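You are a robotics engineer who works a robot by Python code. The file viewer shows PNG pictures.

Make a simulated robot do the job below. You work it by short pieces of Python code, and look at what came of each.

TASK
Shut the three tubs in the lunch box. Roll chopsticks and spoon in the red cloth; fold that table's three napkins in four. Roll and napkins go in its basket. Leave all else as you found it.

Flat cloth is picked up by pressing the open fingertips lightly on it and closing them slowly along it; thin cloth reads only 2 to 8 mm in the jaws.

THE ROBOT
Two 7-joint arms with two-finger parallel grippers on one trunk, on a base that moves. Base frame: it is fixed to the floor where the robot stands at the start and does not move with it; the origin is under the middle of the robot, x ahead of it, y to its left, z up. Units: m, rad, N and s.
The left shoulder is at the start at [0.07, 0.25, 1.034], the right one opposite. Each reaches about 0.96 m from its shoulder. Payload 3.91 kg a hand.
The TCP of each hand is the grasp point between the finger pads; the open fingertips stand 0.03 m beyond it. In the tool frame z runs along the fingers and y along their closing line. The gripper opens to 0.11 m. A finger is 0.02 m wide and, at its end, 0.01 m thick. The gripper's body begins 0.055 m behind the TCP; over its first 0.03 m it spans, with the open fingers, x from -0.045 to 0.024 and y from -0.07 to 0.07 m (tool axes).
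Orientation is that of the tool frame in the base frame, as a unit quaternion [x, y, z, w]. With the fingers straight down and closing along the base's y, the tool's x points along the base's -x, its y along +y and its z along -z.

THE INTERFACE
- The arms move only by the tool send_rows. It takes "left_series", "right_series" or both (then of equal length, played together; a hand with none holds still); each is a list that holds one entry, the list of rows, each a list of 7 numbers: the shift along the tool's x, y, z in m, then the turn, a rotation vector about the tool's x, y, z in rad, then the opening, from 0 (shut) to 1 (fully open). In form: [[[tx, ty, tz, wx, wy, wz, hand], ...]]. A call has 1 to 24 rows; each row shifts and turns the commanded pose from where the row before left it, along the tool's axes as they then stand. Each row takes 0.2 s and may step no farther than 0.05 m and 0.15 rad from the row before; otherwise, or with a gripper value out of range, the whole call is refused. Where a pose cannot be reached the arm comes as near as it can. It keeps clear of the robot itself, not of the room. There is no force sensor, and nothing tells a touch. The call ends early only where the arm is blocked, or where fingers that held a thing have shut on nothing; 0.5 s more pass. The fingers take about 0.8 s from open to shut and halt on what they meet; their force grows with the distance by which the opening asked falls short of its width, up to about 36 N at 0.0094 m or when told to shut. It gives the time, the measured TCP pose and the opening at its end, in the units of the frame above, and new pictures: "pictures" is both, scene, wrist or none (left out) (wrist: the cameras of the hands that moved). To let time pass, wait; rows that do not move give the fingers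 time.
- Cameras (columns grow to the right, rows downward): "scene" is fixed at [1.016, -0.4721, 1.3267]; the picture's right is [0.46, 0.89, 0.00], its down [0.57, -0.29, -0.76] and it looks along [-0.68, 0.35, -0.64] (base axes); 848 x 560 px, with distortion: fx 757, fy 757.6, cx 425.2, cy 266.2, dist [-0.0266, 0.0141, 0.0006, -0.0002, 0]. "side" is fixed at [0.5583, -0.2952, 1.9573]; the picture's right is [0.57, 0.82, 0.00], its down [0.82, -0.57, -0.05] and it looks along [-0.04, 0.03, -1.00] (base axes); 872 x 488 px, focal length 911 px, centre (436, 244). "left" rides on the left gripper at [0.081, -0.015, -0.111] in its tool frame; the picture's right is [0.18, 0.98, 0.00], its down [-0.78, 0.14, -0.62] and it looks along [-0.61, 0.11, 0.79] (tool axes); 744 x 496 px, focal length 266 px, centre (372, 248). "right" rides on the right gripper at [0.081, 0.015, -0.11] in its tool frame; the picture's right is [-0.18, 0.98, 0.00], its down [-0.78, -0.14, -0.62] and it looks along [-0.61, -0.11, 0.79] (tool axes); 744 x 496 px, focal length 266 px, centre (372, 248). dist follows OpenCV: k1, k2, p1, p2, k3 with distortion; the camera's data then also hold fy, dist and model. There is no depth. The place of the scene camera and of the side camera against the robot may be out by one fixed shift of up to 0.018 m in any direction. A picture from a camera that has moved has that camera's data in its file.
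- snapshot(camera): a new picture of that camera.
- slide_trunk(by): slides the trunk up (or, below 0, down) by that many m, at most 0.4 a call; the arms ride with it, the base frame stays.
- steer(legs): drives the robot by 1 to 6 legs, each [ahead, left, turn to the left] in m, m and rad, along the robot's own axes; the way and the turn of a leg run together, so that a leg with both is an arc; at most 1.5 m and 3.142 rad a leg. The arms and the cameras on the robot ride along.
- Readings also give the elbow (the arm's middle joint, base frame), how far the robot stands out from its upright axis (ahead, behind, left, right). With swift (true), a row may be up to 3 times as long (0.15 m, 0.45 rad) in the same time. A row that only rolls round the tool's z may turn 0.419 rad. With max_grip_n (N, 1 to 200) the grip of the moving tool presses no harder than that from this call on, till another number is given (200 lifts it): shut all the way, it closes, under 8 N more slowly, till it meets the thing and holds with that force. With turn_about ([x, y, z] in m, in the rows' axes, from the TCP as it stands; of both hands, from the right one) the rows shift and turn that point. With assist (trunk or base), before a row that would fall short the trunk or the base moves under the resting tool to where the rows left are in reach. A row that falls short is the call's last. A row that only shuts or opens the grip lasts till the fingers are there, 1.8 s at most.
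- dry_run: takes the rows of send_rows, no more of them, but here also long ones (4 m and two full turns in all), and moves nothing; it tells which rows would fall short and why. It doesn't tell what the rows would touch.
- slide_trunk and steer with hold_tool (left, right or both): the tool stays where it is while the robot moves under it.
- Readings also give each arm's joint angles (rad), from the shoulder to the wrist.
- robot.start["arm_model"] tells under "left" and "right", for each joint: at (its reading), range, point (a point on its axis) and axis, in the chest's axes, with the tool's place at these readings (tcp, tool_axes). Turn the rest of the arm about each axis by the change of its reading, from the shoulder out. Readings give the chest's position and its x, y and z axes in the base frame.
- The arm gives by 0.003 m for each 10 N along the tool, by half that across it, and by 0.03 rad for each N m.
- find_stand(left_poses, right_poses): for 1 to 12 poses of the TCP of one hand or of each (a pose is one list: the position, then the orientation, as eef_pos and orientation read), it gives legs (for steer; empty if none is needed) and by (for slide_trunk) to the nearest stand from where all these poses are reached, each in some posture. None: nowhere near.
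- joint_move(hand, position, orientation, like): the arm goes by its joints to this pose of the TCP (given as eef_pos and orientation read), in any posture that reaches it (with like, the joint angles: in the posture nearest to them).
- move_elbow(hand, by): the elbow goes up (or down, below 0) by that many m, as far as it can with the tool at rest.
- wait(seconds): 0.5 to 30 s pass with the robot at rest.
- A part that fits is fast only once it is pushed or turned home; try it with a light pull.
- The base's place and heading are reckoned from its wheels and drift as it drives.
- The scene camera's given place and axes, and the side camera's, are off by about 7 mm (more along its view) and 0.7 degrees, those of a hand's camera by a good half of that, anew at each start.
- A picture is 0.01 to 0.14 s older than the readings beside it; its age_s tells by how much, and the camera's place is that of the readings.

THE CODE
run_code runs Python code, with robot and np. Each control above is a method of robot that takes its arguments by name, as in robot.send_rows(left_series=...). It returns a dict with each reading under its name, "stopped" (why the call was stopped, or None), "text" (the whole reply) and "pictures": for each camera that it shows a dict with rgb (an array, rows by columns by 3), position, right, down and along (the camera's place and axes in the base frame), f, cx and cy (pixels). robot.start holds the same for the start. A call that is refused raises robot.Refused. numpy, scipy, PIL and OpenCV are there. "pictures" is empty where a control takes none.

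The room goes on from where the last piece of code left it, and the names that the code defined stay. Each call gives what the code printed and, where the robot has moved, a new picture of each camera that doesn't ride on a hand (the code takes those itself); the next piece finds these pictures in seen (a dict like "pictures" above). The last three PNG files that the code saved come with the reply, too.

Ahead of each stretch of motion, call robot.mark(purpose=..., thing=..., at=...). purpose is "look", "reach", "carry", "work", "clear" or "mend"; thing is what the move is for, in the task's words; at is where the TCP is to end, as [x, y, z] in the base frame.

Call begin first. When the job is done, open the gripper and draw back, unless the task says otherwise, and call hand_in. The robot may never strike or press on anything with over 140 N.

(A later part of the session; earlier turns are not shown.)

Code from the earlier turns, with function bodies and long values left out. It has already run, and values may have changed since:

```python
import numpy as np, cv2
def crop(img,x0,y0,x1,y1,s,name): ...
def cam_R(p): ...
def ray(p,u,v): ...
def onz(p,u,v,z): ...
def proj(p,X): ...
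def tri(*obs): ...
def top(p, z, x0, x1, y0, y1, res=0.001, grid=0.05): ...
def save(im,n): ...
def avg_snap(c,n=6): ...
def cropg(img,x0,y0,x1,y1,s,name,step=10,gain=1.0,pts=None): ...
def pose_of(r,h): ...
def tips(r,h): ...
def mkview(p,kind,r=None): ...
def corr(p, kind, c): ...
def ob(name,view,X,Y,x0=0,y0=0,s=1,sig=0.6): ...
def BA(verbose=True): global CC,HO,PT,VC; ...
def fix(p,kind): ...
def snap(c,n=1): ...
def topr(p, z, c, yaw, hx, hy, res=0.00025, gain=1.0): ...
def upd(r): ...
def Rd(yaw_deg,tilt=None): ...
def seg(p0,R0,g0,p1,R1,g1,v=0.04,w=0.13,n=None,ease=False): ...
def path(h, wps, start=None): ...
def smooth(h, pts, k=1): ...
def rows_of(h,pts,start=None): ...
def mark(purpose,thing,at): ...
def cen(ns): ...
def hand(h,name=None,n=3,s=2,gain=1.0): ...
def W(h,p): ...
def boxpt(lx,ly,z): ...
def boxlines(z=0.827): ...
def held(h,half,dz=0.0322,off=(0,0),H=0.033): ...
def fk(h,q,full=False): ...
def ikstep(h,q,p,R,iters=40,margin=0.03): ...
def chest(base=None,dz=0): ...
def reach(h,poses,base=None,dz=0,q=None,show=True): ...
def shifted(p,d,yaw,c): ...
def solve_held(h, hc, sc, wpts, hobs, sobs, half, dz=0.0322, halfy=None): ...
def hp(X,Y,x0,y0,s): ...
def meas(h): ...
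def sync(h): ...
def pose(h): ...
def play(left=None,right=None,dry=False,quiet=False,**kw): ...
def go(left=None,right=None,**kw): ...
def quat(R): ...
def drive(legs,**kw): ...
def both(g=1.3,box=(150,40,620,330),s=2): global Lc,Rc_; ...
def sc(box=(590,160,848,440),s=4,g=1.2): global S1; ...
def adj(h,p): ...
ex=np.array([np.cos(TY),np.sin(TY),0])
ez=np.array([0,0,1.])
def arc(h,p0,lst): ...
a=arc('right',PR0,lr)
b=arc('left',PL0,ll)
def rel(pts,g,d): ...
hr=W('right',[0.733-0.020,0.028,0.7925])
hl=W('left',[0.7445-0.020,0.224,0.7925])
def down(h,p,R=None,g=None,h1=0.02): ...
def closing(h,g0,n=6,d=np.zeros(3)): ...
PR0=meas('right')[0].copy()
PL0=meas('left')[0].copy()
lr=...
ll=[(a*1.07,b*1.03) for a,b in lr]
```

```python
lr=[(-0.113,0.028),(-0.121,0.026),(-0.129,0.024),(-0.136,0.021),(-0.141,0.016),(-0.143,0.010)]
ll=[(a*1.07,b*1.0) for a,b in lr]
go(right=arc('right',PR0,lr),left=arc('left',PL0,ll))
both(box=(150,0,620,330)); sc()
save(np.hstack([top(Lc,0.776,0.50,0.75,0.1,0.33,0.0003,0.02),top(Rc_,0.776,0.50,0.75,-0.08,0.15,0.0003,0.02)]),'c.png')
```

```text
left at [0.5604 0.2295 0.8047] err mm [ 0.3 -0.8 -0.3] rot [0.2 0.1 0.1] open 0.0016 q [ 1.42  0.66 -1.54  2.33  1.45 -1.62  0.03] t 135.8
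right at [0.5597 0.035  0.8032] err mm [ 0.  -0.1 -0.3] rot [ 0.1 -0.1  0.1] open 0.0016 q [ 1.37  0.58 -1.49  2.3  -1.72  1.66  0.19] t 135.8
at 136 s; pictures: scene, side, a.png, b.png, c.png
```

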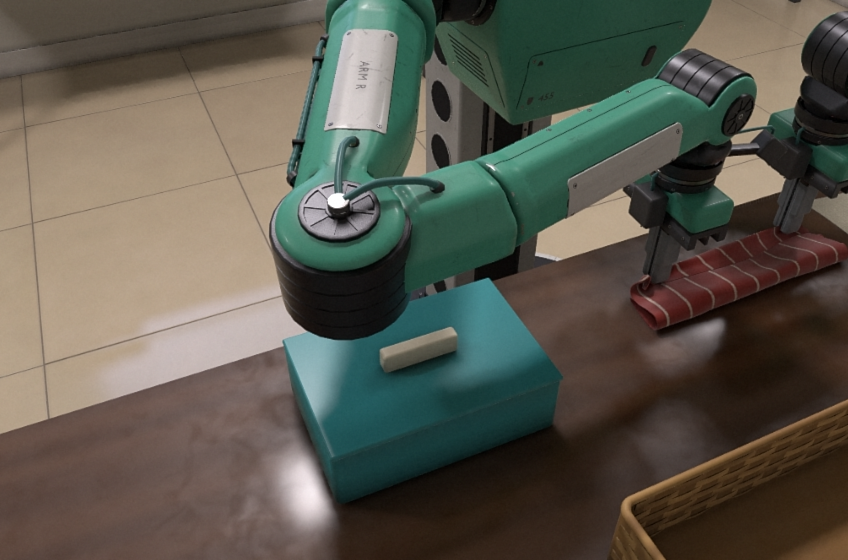

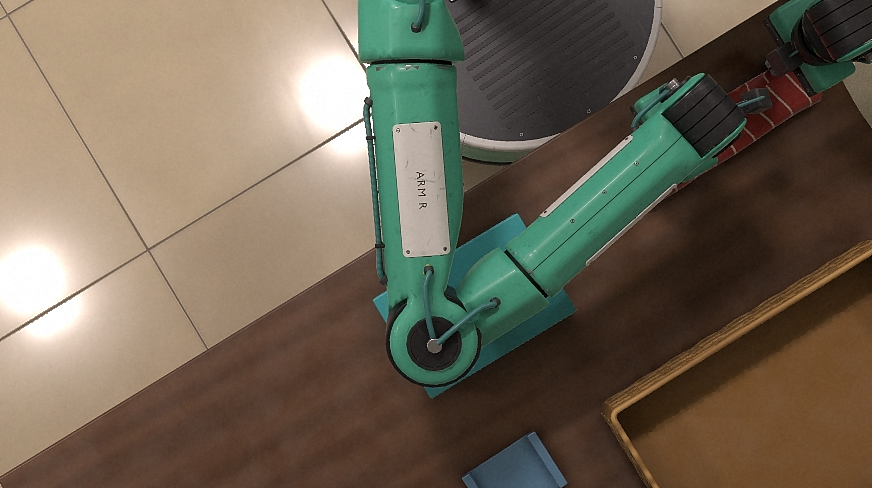

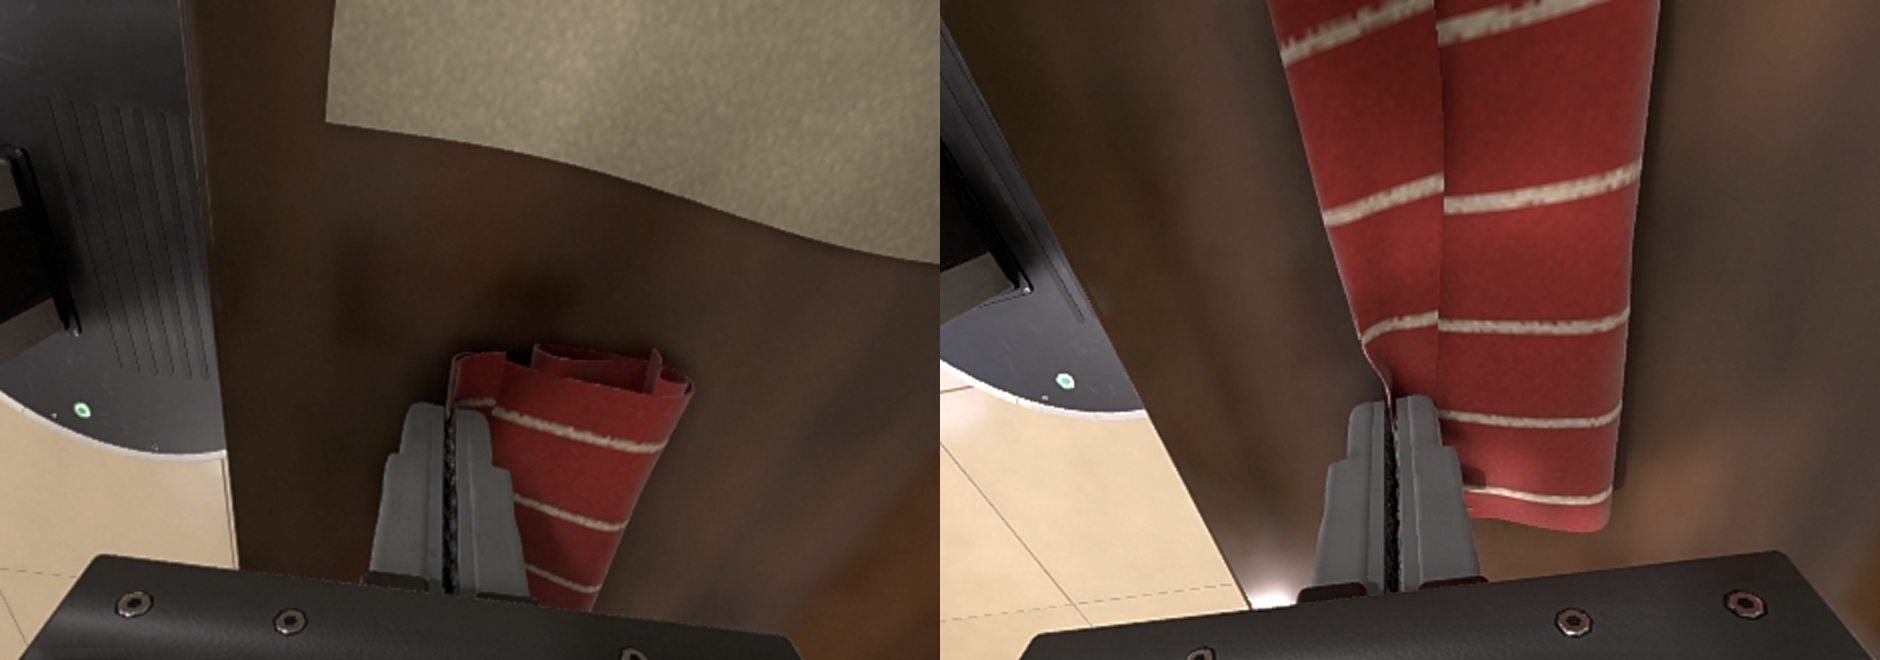

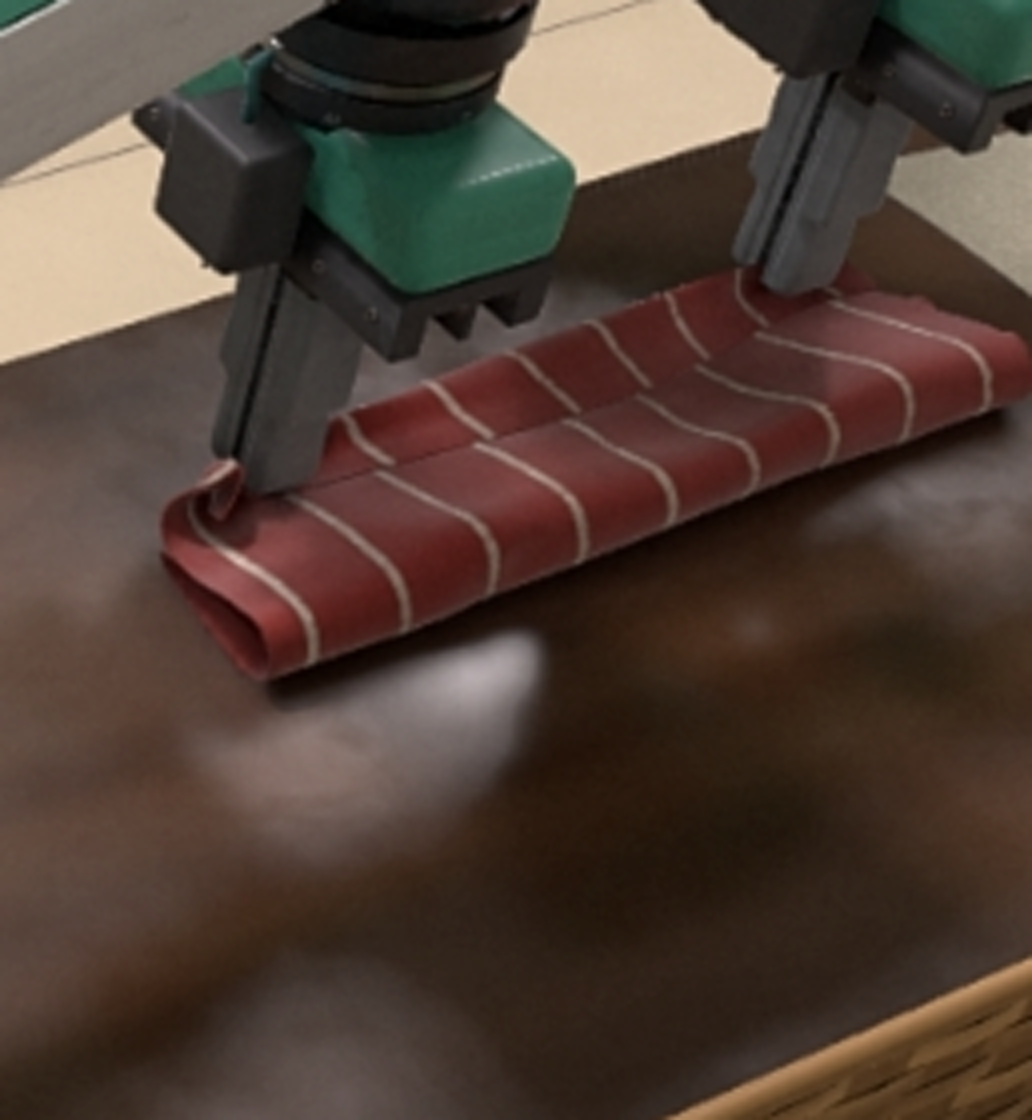

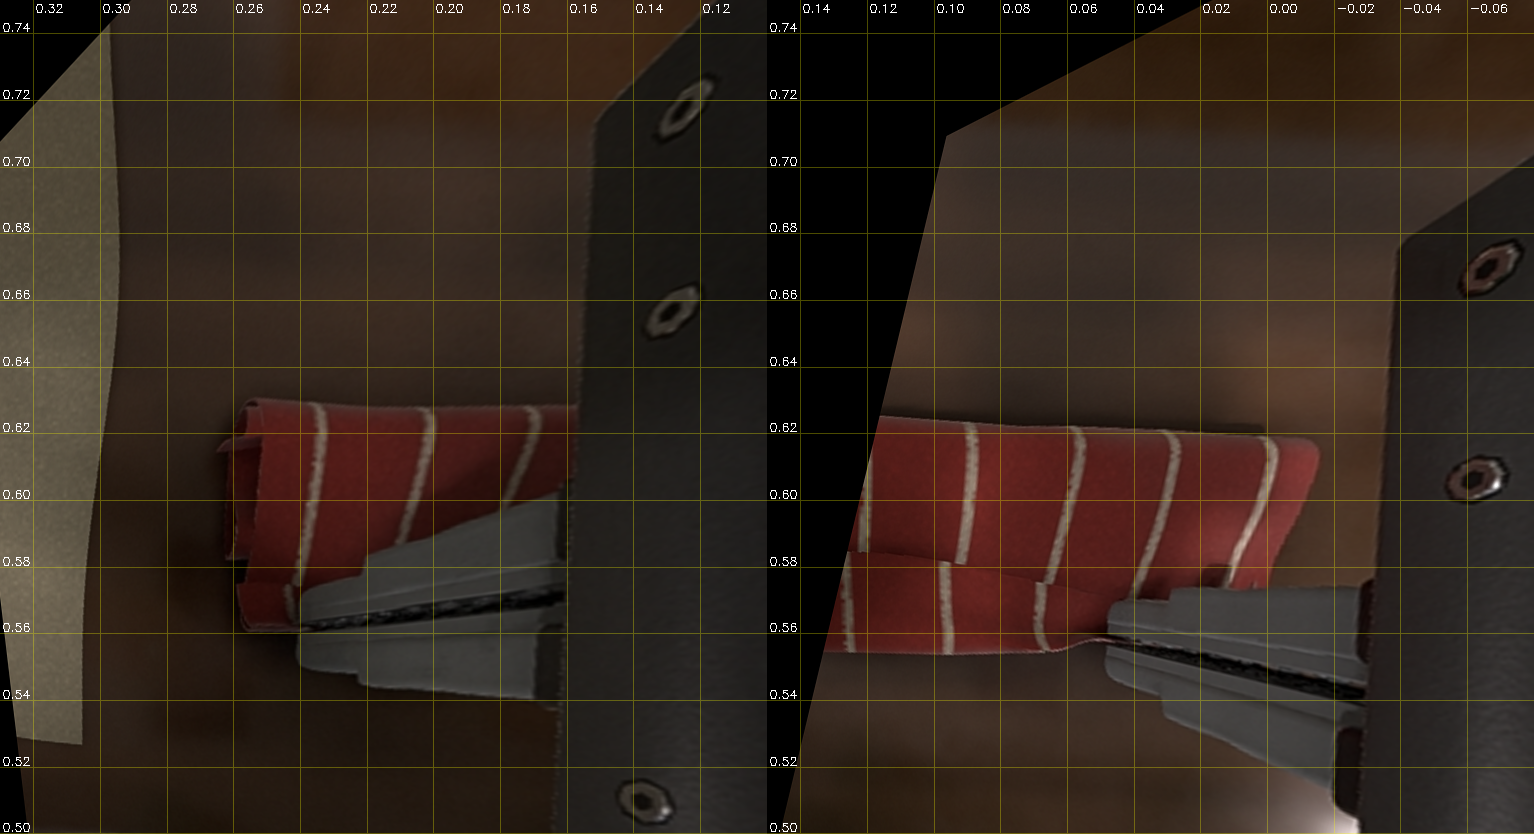

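```python
def opn(h,g,d,n=3):
    p,R=pose(h); return [(p+d*(i+1)/n,R,g*(i+1)/n) for i in range(n)]
go(right=opn('right',0.05,-ex*0.022,4),left=opn('left',0.05,-ex*0.022,4))
both(box=(150,0,620,330)); sc()
save(np.hstack([top(Lc,0.772,0.48,0.70,0.1,0.33,0.0003,0.02),top(Rc_,0.772,0.48,0.70,-0.08,0.15,0.0003,0.02)]),'c.png')
```

```text
left at [0.538  0.2308 0.8045] err mm [-0.1 -0.9 -0.5] rot [0.2 0.1 0. ] open 0.0496 q [ 1.42  0.66 -1.54  2.39  1.44 -1.62  0.09] t 137.1
right at [0.5378 0.0356 0.8029] err mm [ 0.1 -0.9 -0.6] rot [ 0.2 -0.   0. ] open 0.0504 q [ 1.37  0.57 -1.5   2.35 -1.72  1.66  0.25] t 137.1
at 137 s; pictures: scene, side, a.png, b.png, c.png
```

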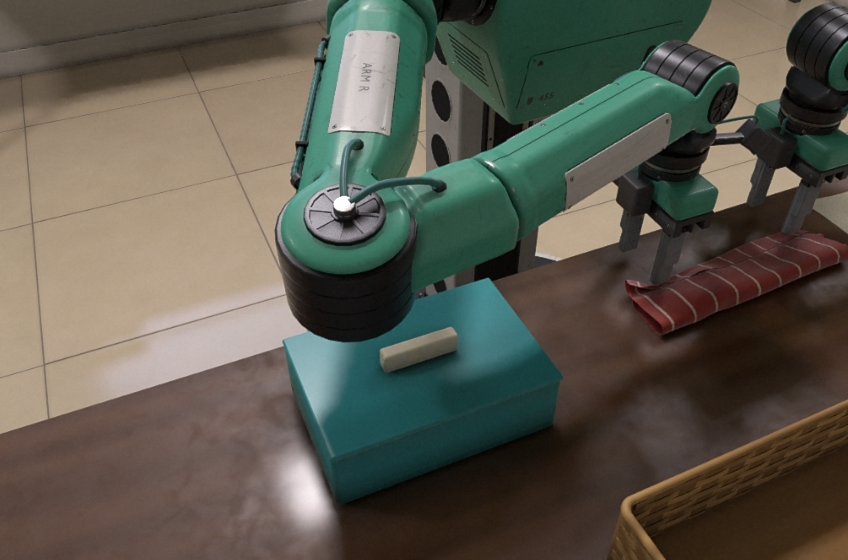

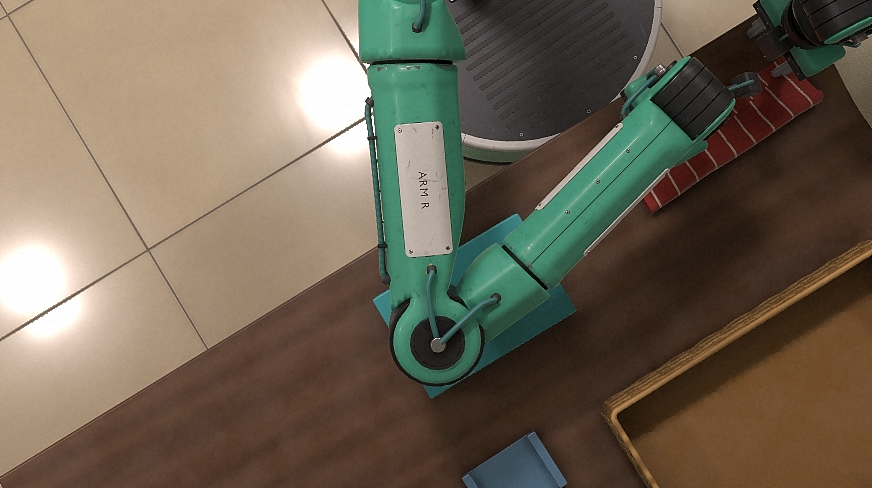

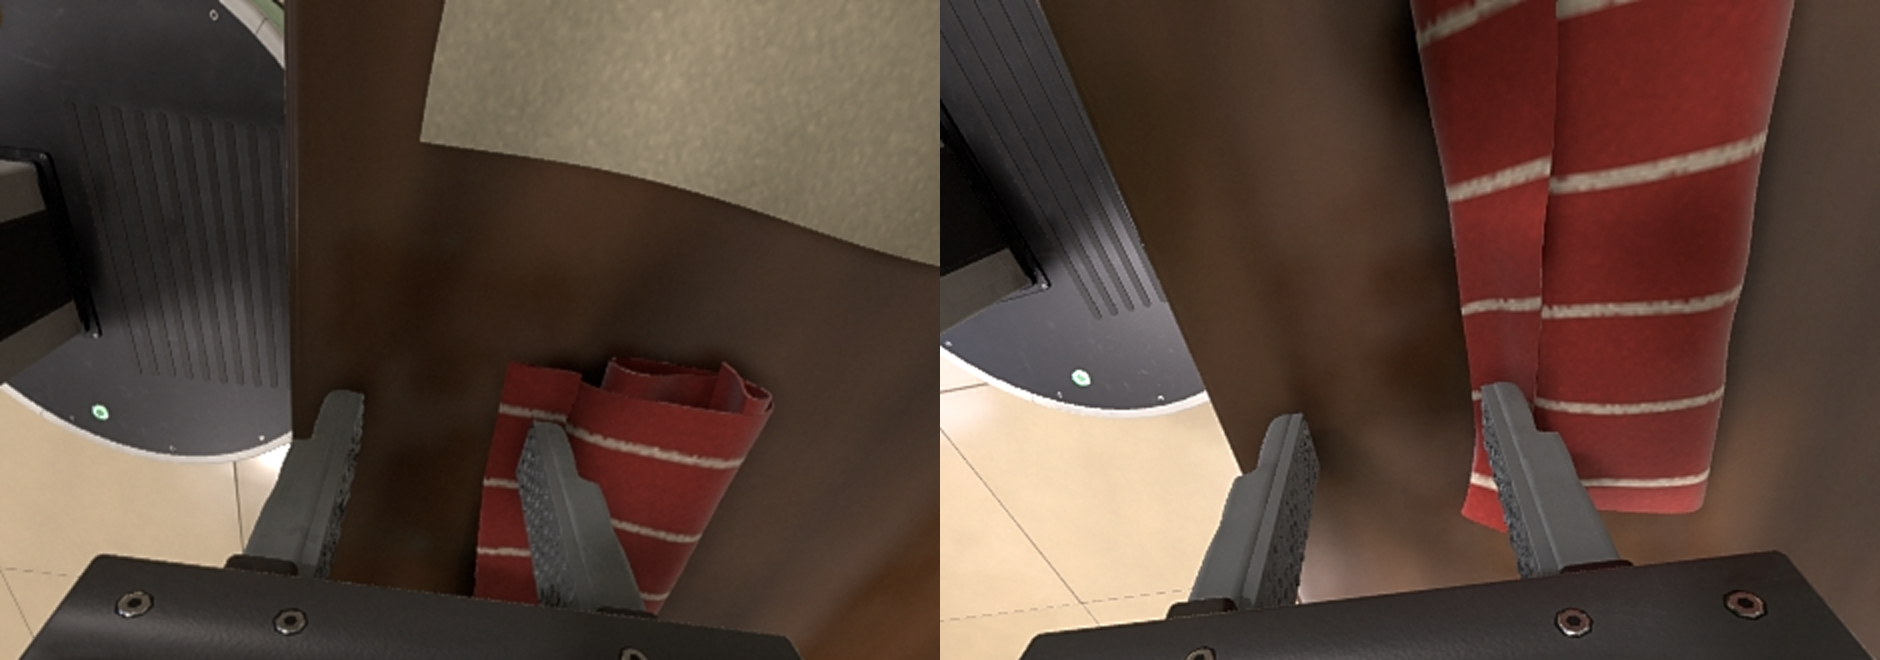

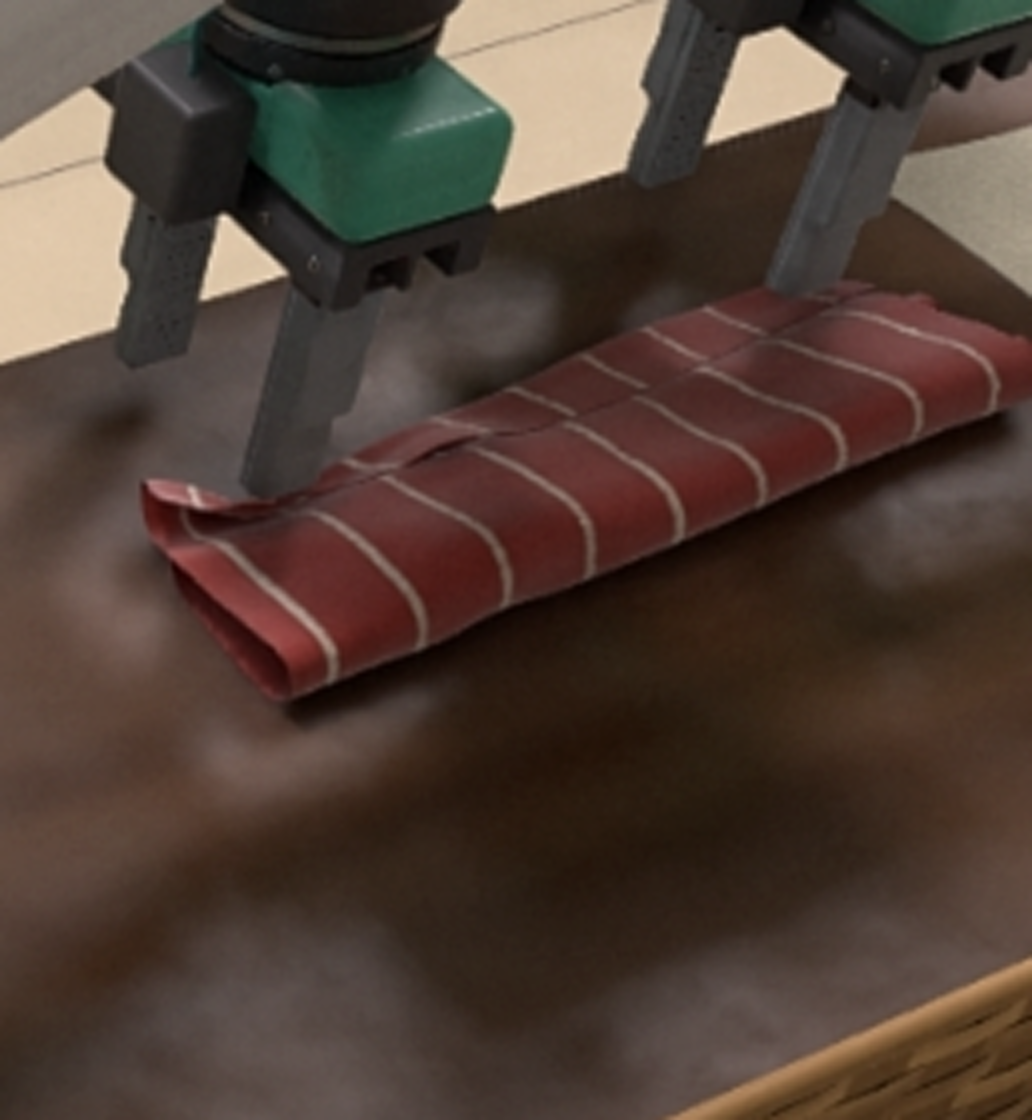

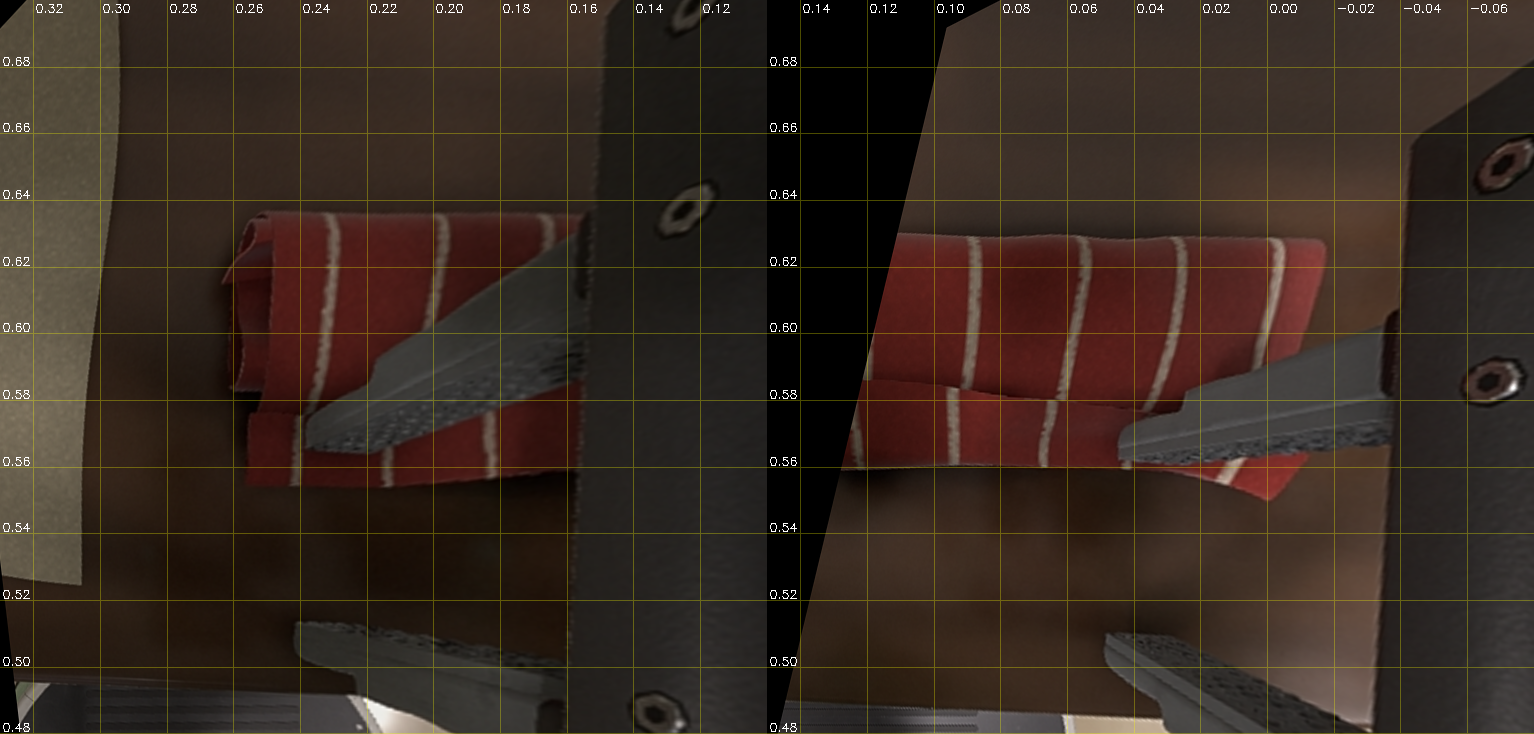

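```python
mark('clear','red cloth',[0.55,0.135,0.84])
def mv(h,d,g=None,n=None,v=0.03,R=None):
    w=dict(p=pose(h)[0]+d,v=v)
    if g is not None: w['g']=g
    if n: w['n']=n
    if R is not None: w['R']=R
    return path(h,[w])
go(right=mv('right',ez*0.032+ex*0.012,n=3),left=mv('left',ez*0.032+ex*0.012,n=3))
both(box=(200,0,620,330),s=2.2); sc()
save(np.hstack([top(Lc,0.772,0.48,0.70,0.1,0.33,0.0003,0.02),top(Rc_,0.772,0.48,0.70,-0.08,0.15,0.0003,0.02)]),'c.png')
```

```text
left at [0.5504 0.2294 0.8369] err mm [ 0.3 -1.6 -0.1] rot [0.3 0.2 0. ] open 0.0496 q [ 1.47  0.66 -1.48  2.36  1.54 -1.65  0.07] t 138.1
right at [0.5496 0.0353 0.8351] err mm [-0.1 -0.4 -0.4] rot [ 0.2 -0.   0.1] open 0.0504 q [ 1.42  0.57 -1.44  2.33 -1.63  1.7   0.23] t 138.1
at 138 s; pictures: scene, side, a.png, b.png, c.png
```

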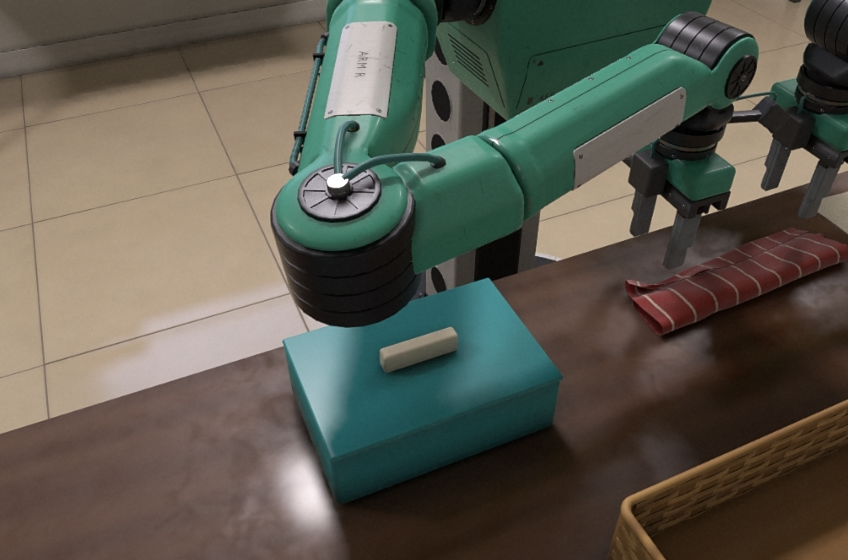

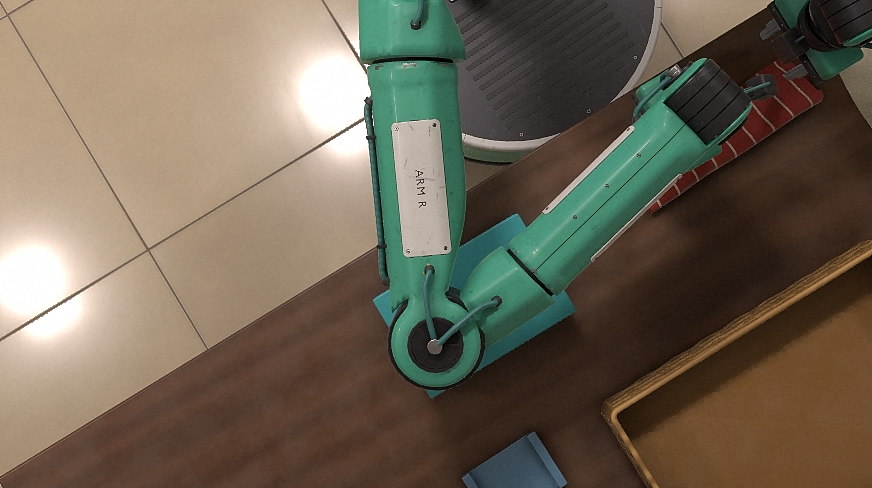

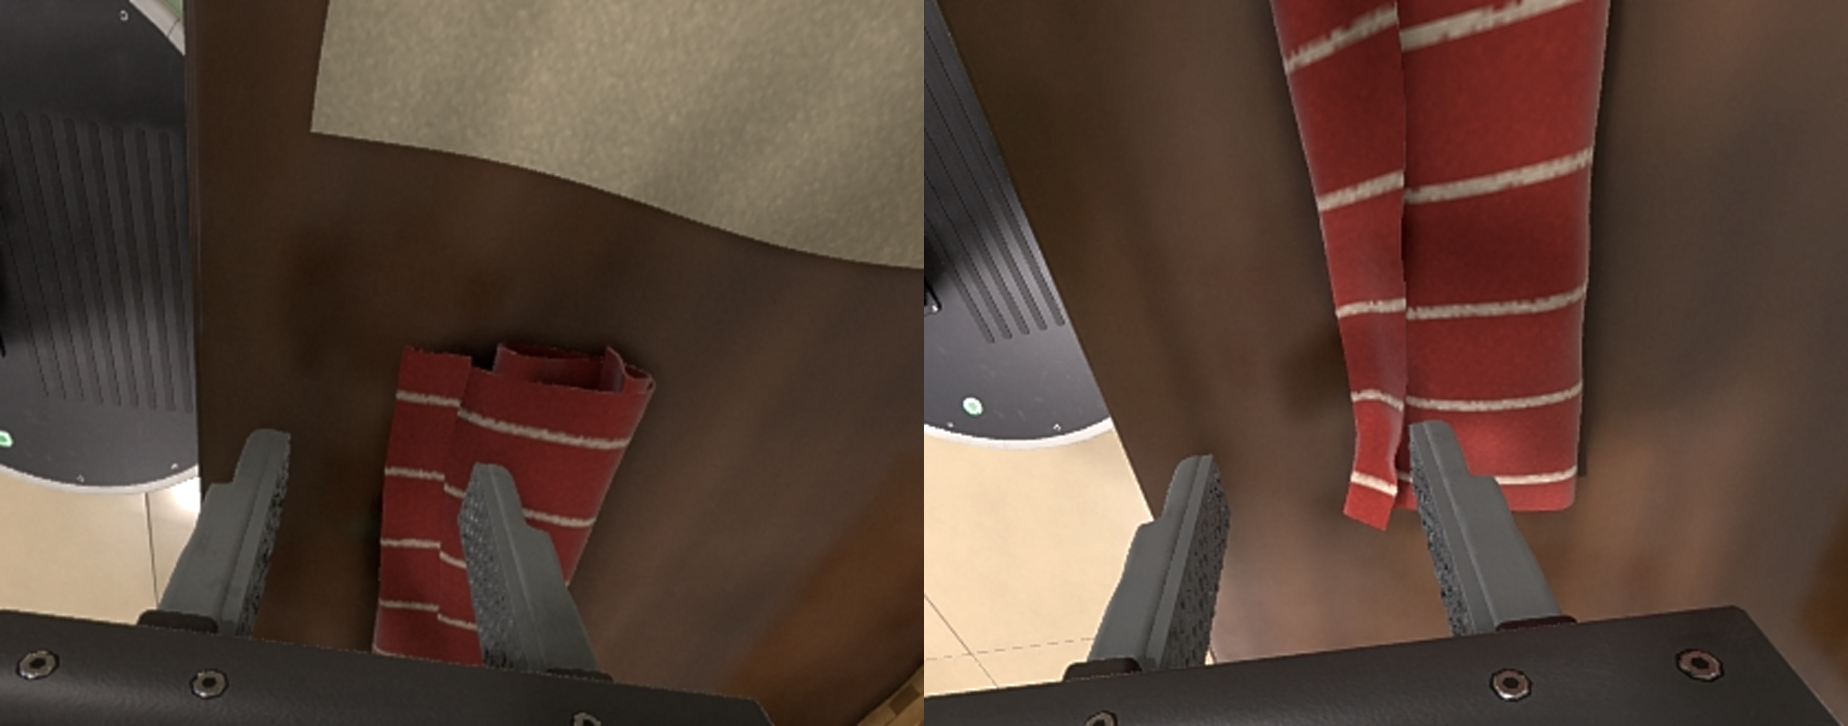

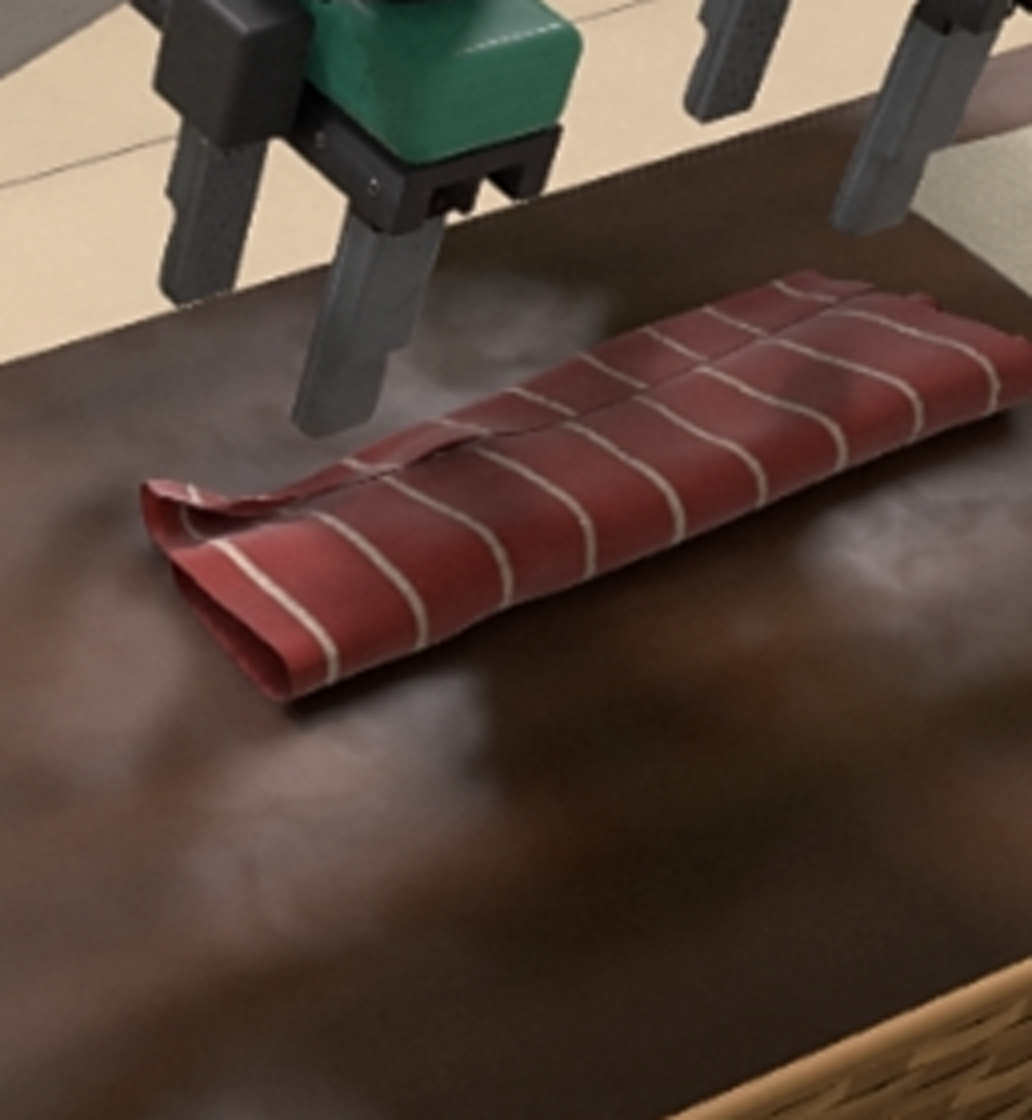

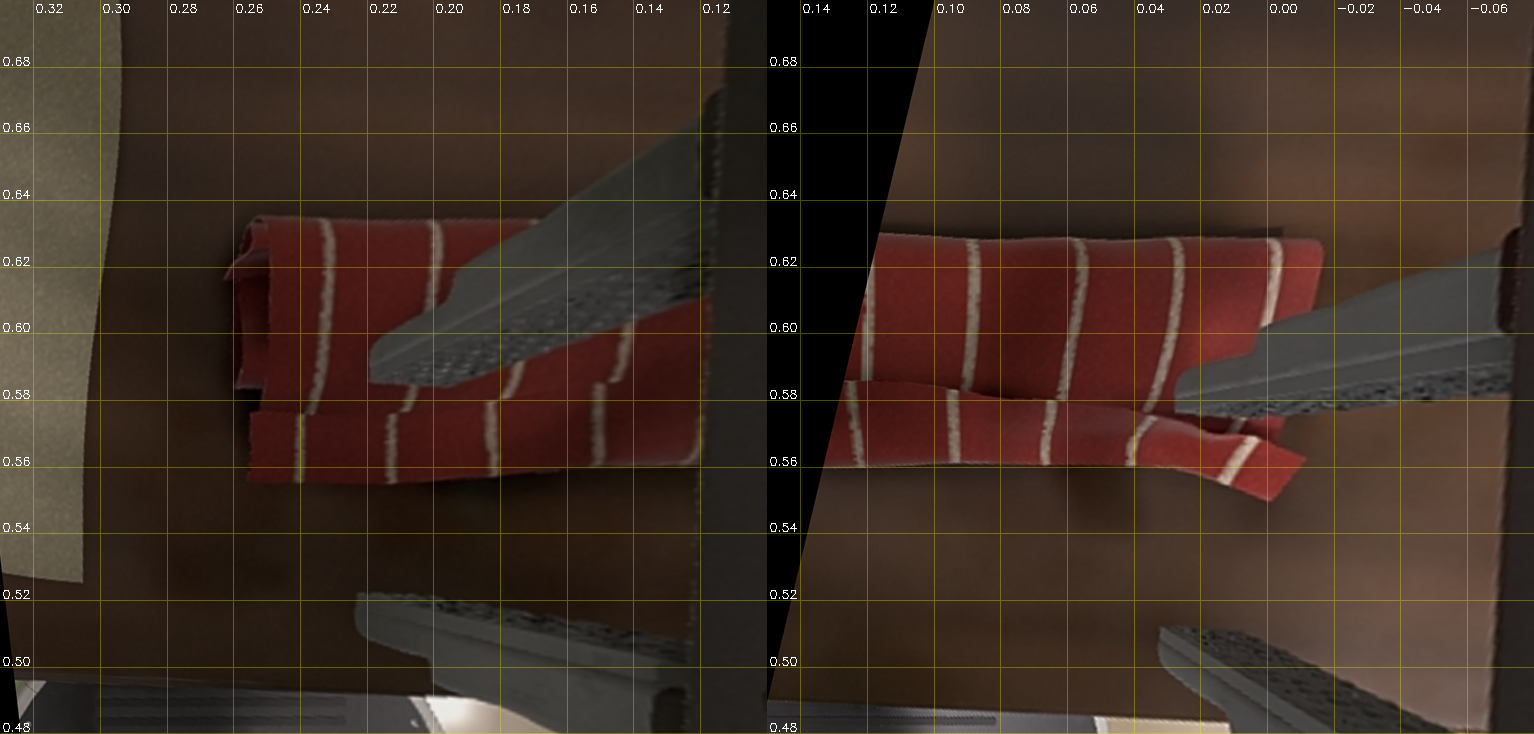

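```python
S1=snap('scene',6); Lc=hand('left',n=4); Rc_=hand('right',n=4)
def sp(X,Y): return (S1,590+X/4,160+Y/4)
def rp(X,Y): return (Rc_,200+(X-924)/2.2,Y/2.2)
def lp(X,Y): return (Lc,200+X/2.2,Y/2.2)
for n,a,b in [('e.06',sp(383,470),rp(1405,303)),('e.09',sp(484,433),rp(1402,178)),('e.12',sp(572,412),rp(1397,13)),('e.15',sp(645,387),lp(438,609)),('e.18',sp(702,360),lp(438,544)),('e.21',sp(765,333),lp(443,475)),('e.24',sp(833,301),lp(458,402)),
 ('c.06',sp(345,461),rp(1338,310)),('c.09',sp(436,418),rp(1320,205)),('c.12',sp(513,388),rp(1286,68)),('c.15',sp(583,355),lp(380,605)),('c.18',sp(647,329),lp(382,543)),('c.21',sp(707,307),lp(387,471)),('c.24',sp(775,282),lp(397,396)),
 ('t.06',sp(388,478),rp(1407,312)),('t.09',sp(472,447),rp(1404,194)),('t.12',sp(570,424),rp(1400,42)),('t.18',sp(700,370),lp(441,555))]:
    print(n,tri(a,b))
cropg(S1['rgb'],615,215,848,345,7,'b.png',gain=1.5)
```

```text
e.06 (array([0.5782, 0.0643, 0.7749]), [0.002, 0.002])
e.09 (array([0.5816, 0.0948, 0.7796]), [0.0008, 0.0008])
e.12 (array([0.5848, 0.1242, 0.7785]), [0.0004, 0.0004])
e.15 (array([0.5842, 0.1531, 0.7761]), [0.0003, 0.0003])
e.18 (array([0.5792, 0.1823, 0.7714]), [0.0004, 0.0004])
e.21 (array([0.5763, 0.2111, 0.769 ]), [0.0, 0.0])
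e.24 (array([0.5757, 0.2392, 0.7704]), [0.0002, 0.0002])
c.06 (array([0.5615, 0.0653, 0.7658]), [0.0001, 0.0001])
c.09 (array([0.5631, 0.094 , 0.7722]), [0.0011, 0.0011])
c.12 (array([0.562 , 0.1227, 0.7718]), [0.002, 0.002])
c.15 (array([0.562 , 0.1507, 0.7734]), [0.0009, 0.0009])
c.18 (array([0.5591, 0.18  , 0.7702]), [0.0008, 0.0008])
c.21 (array([0.5569, 0.2088, 0.766 ]), [0.0002, 0.0002])
c.24 (array([0.5567, 0.2371, 0.7655]), [0.0003, 0.0003])
t.06 (array([0.5798, 0.0627, 0.7746]), [0.0003, 0.0003])
t.09 (array([0.5821, 0.091 , 0.7763]), [0.0008, 0.0008])
t.12 (array([0.5862, 0.1205, 0.7769]), [0.0011, 0.0011])
t.18 (array([0.5818, 0.1778, 0.7717]), [0.0003, 0.0003])
at 138 s; pictures: b.png
```

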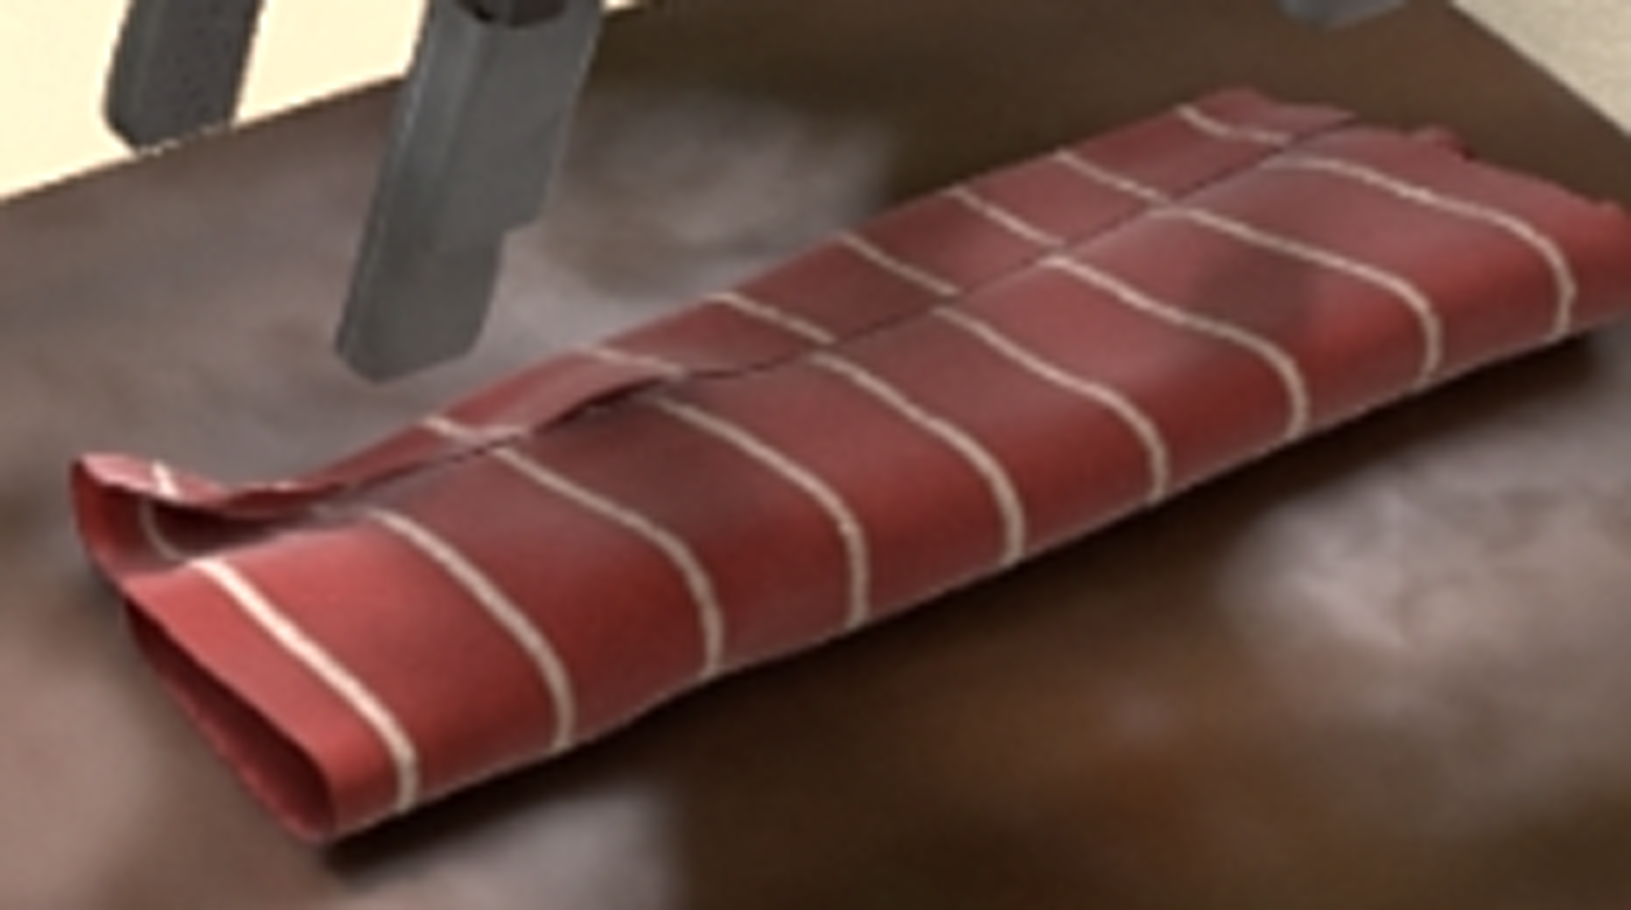

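```python
def sp7(X,Y): return (S1,615+X/7,215+Y/7)
for n,a,b in [('crease corner',sp7(73,466),rp(1344,514)),('free corner',sp7(112,456),rp(1386,530)),('free corner2',sp7(120,482),rp(1386,530)),('crease s',sp7(158,466),rp(1352,478)),('edge s',sp7(175,495),rp(1396,491)),('edge .035',sp7(290,492),rp(1404,402)),('top s',sp7(200,565),rp(1400,476)),('far corner',sp7(325,785),rp(1574,507))]:
    print(n,tri(a,b))
cropg(Rc_['rgb'],370,150,520,260,8,'a.png',gain=1.5)
cropg(S1['rgb'],620,265,690,340,14,'b.png',gain=1.7)
```

```text
crease corner (array([0.5506, 0.0003, 0.7745]), [0.0005, 0.0005])
free corner (array([ 0.5625, -0.0024,  0.7857]), [0.0011, 0.0011])
free corner2 (array([ 0.5639, -0.0032,  0.7832]), [0.0006, 0.0006])
crease s (array([0.5558, 0.0132, 0.7732]), [0.0004, 0.0004])
edge s (array([0.568 , 0.007 , 0.7783]), [0.0011, 0.0011])
edge .035 (array([0.5725, 0.0319, 0.7703]), [0.0044, 0.0044])
top s (array([0.5725, 0.0079, 0.7687]), [0.0012, 0.0012])
far corner (array([ 0.6265, -0.0134,  0.7773]), [0.0004, 0.0004])
at 138 s; pictures: a.png, b.png
```

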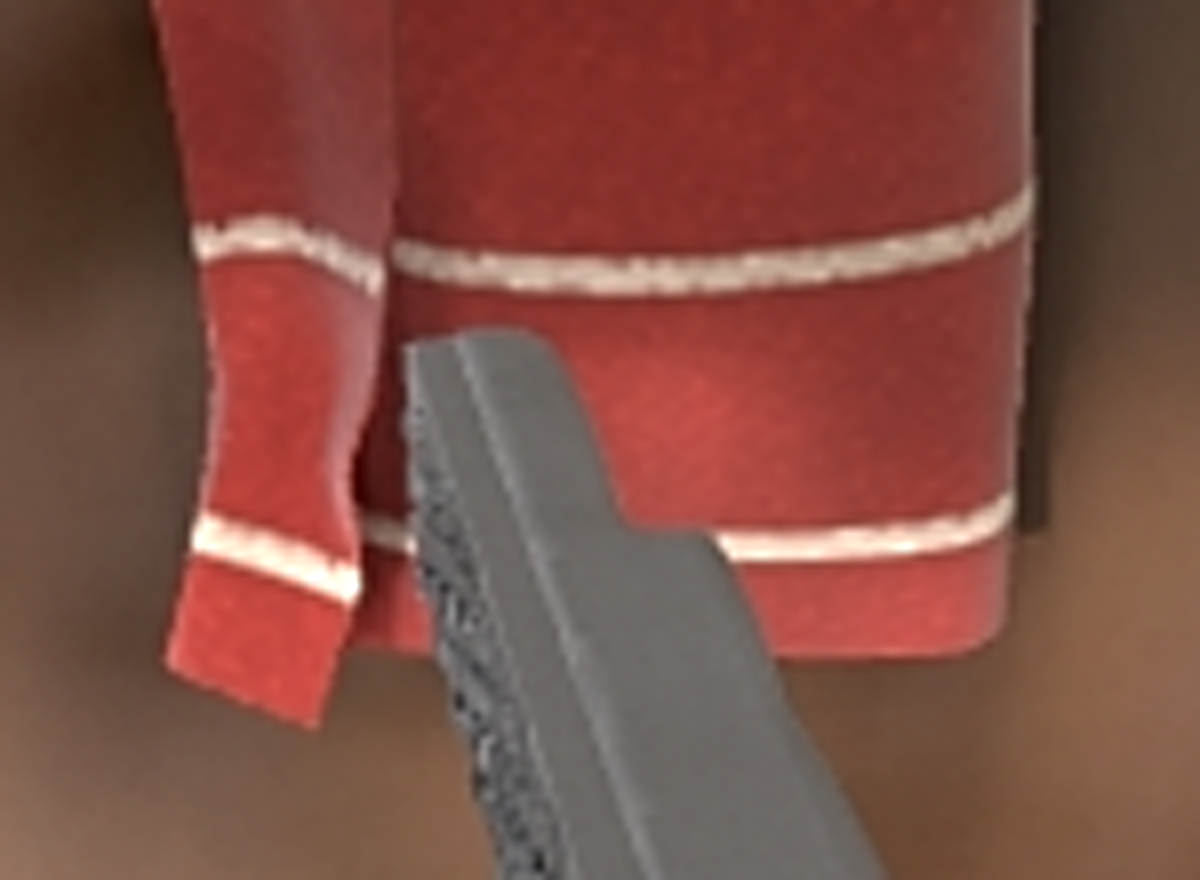

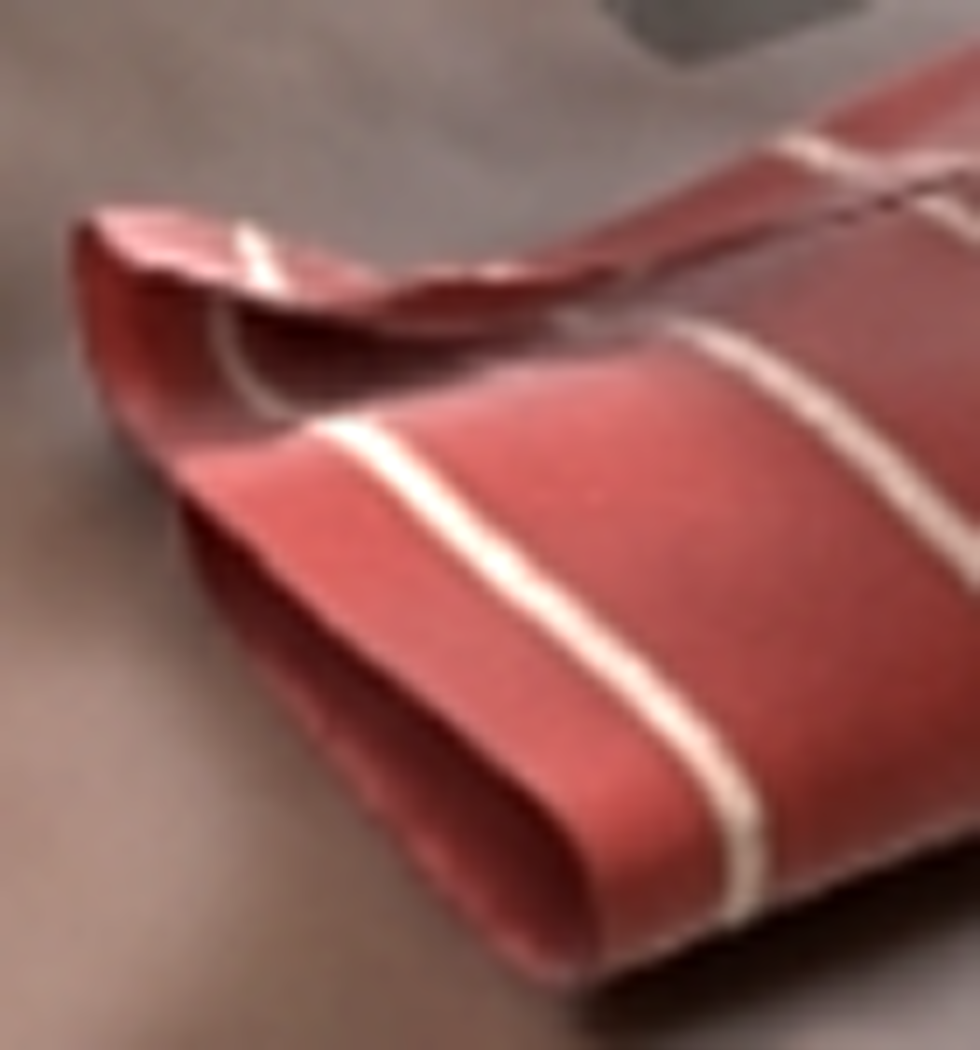

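```python
mark('work','red cloth',[0.51,0.008,0.80])
def tipto(h,xf,y,ztip,g):  # inner face of the far finger at xf
    return W(h,[xf-g/2,y,ztip+0.03])
Rr=Rd(-93.5); g_=0.05
pts=[(tipto('right',a,0.006,b,g_),Rr,g_) for a,b in [(0.574,0.795),(0.573,0.783),(0.573,0.775),(0.572,0.7715),(0.566,0.772),(0.560,0.774),(0.554,0.7755),(0.548,0.775),(0.542,0.772),(0.536,0.768)]]
go(right=pts)
both(box=(200,0,620,330),s=2.2); sc()
```

```text
right at [0.5117 0.0041 0.7961] err mm [-0.3 -0.2 -0.4] rot [ 0.2 -0.   0.1] open 0.0504 q [ 1.34  0.66 -1.51  2.45 -1.75  1.66  0.27] t 140.5
at 141 s; pictures: scene, side, a.png, b.png
```

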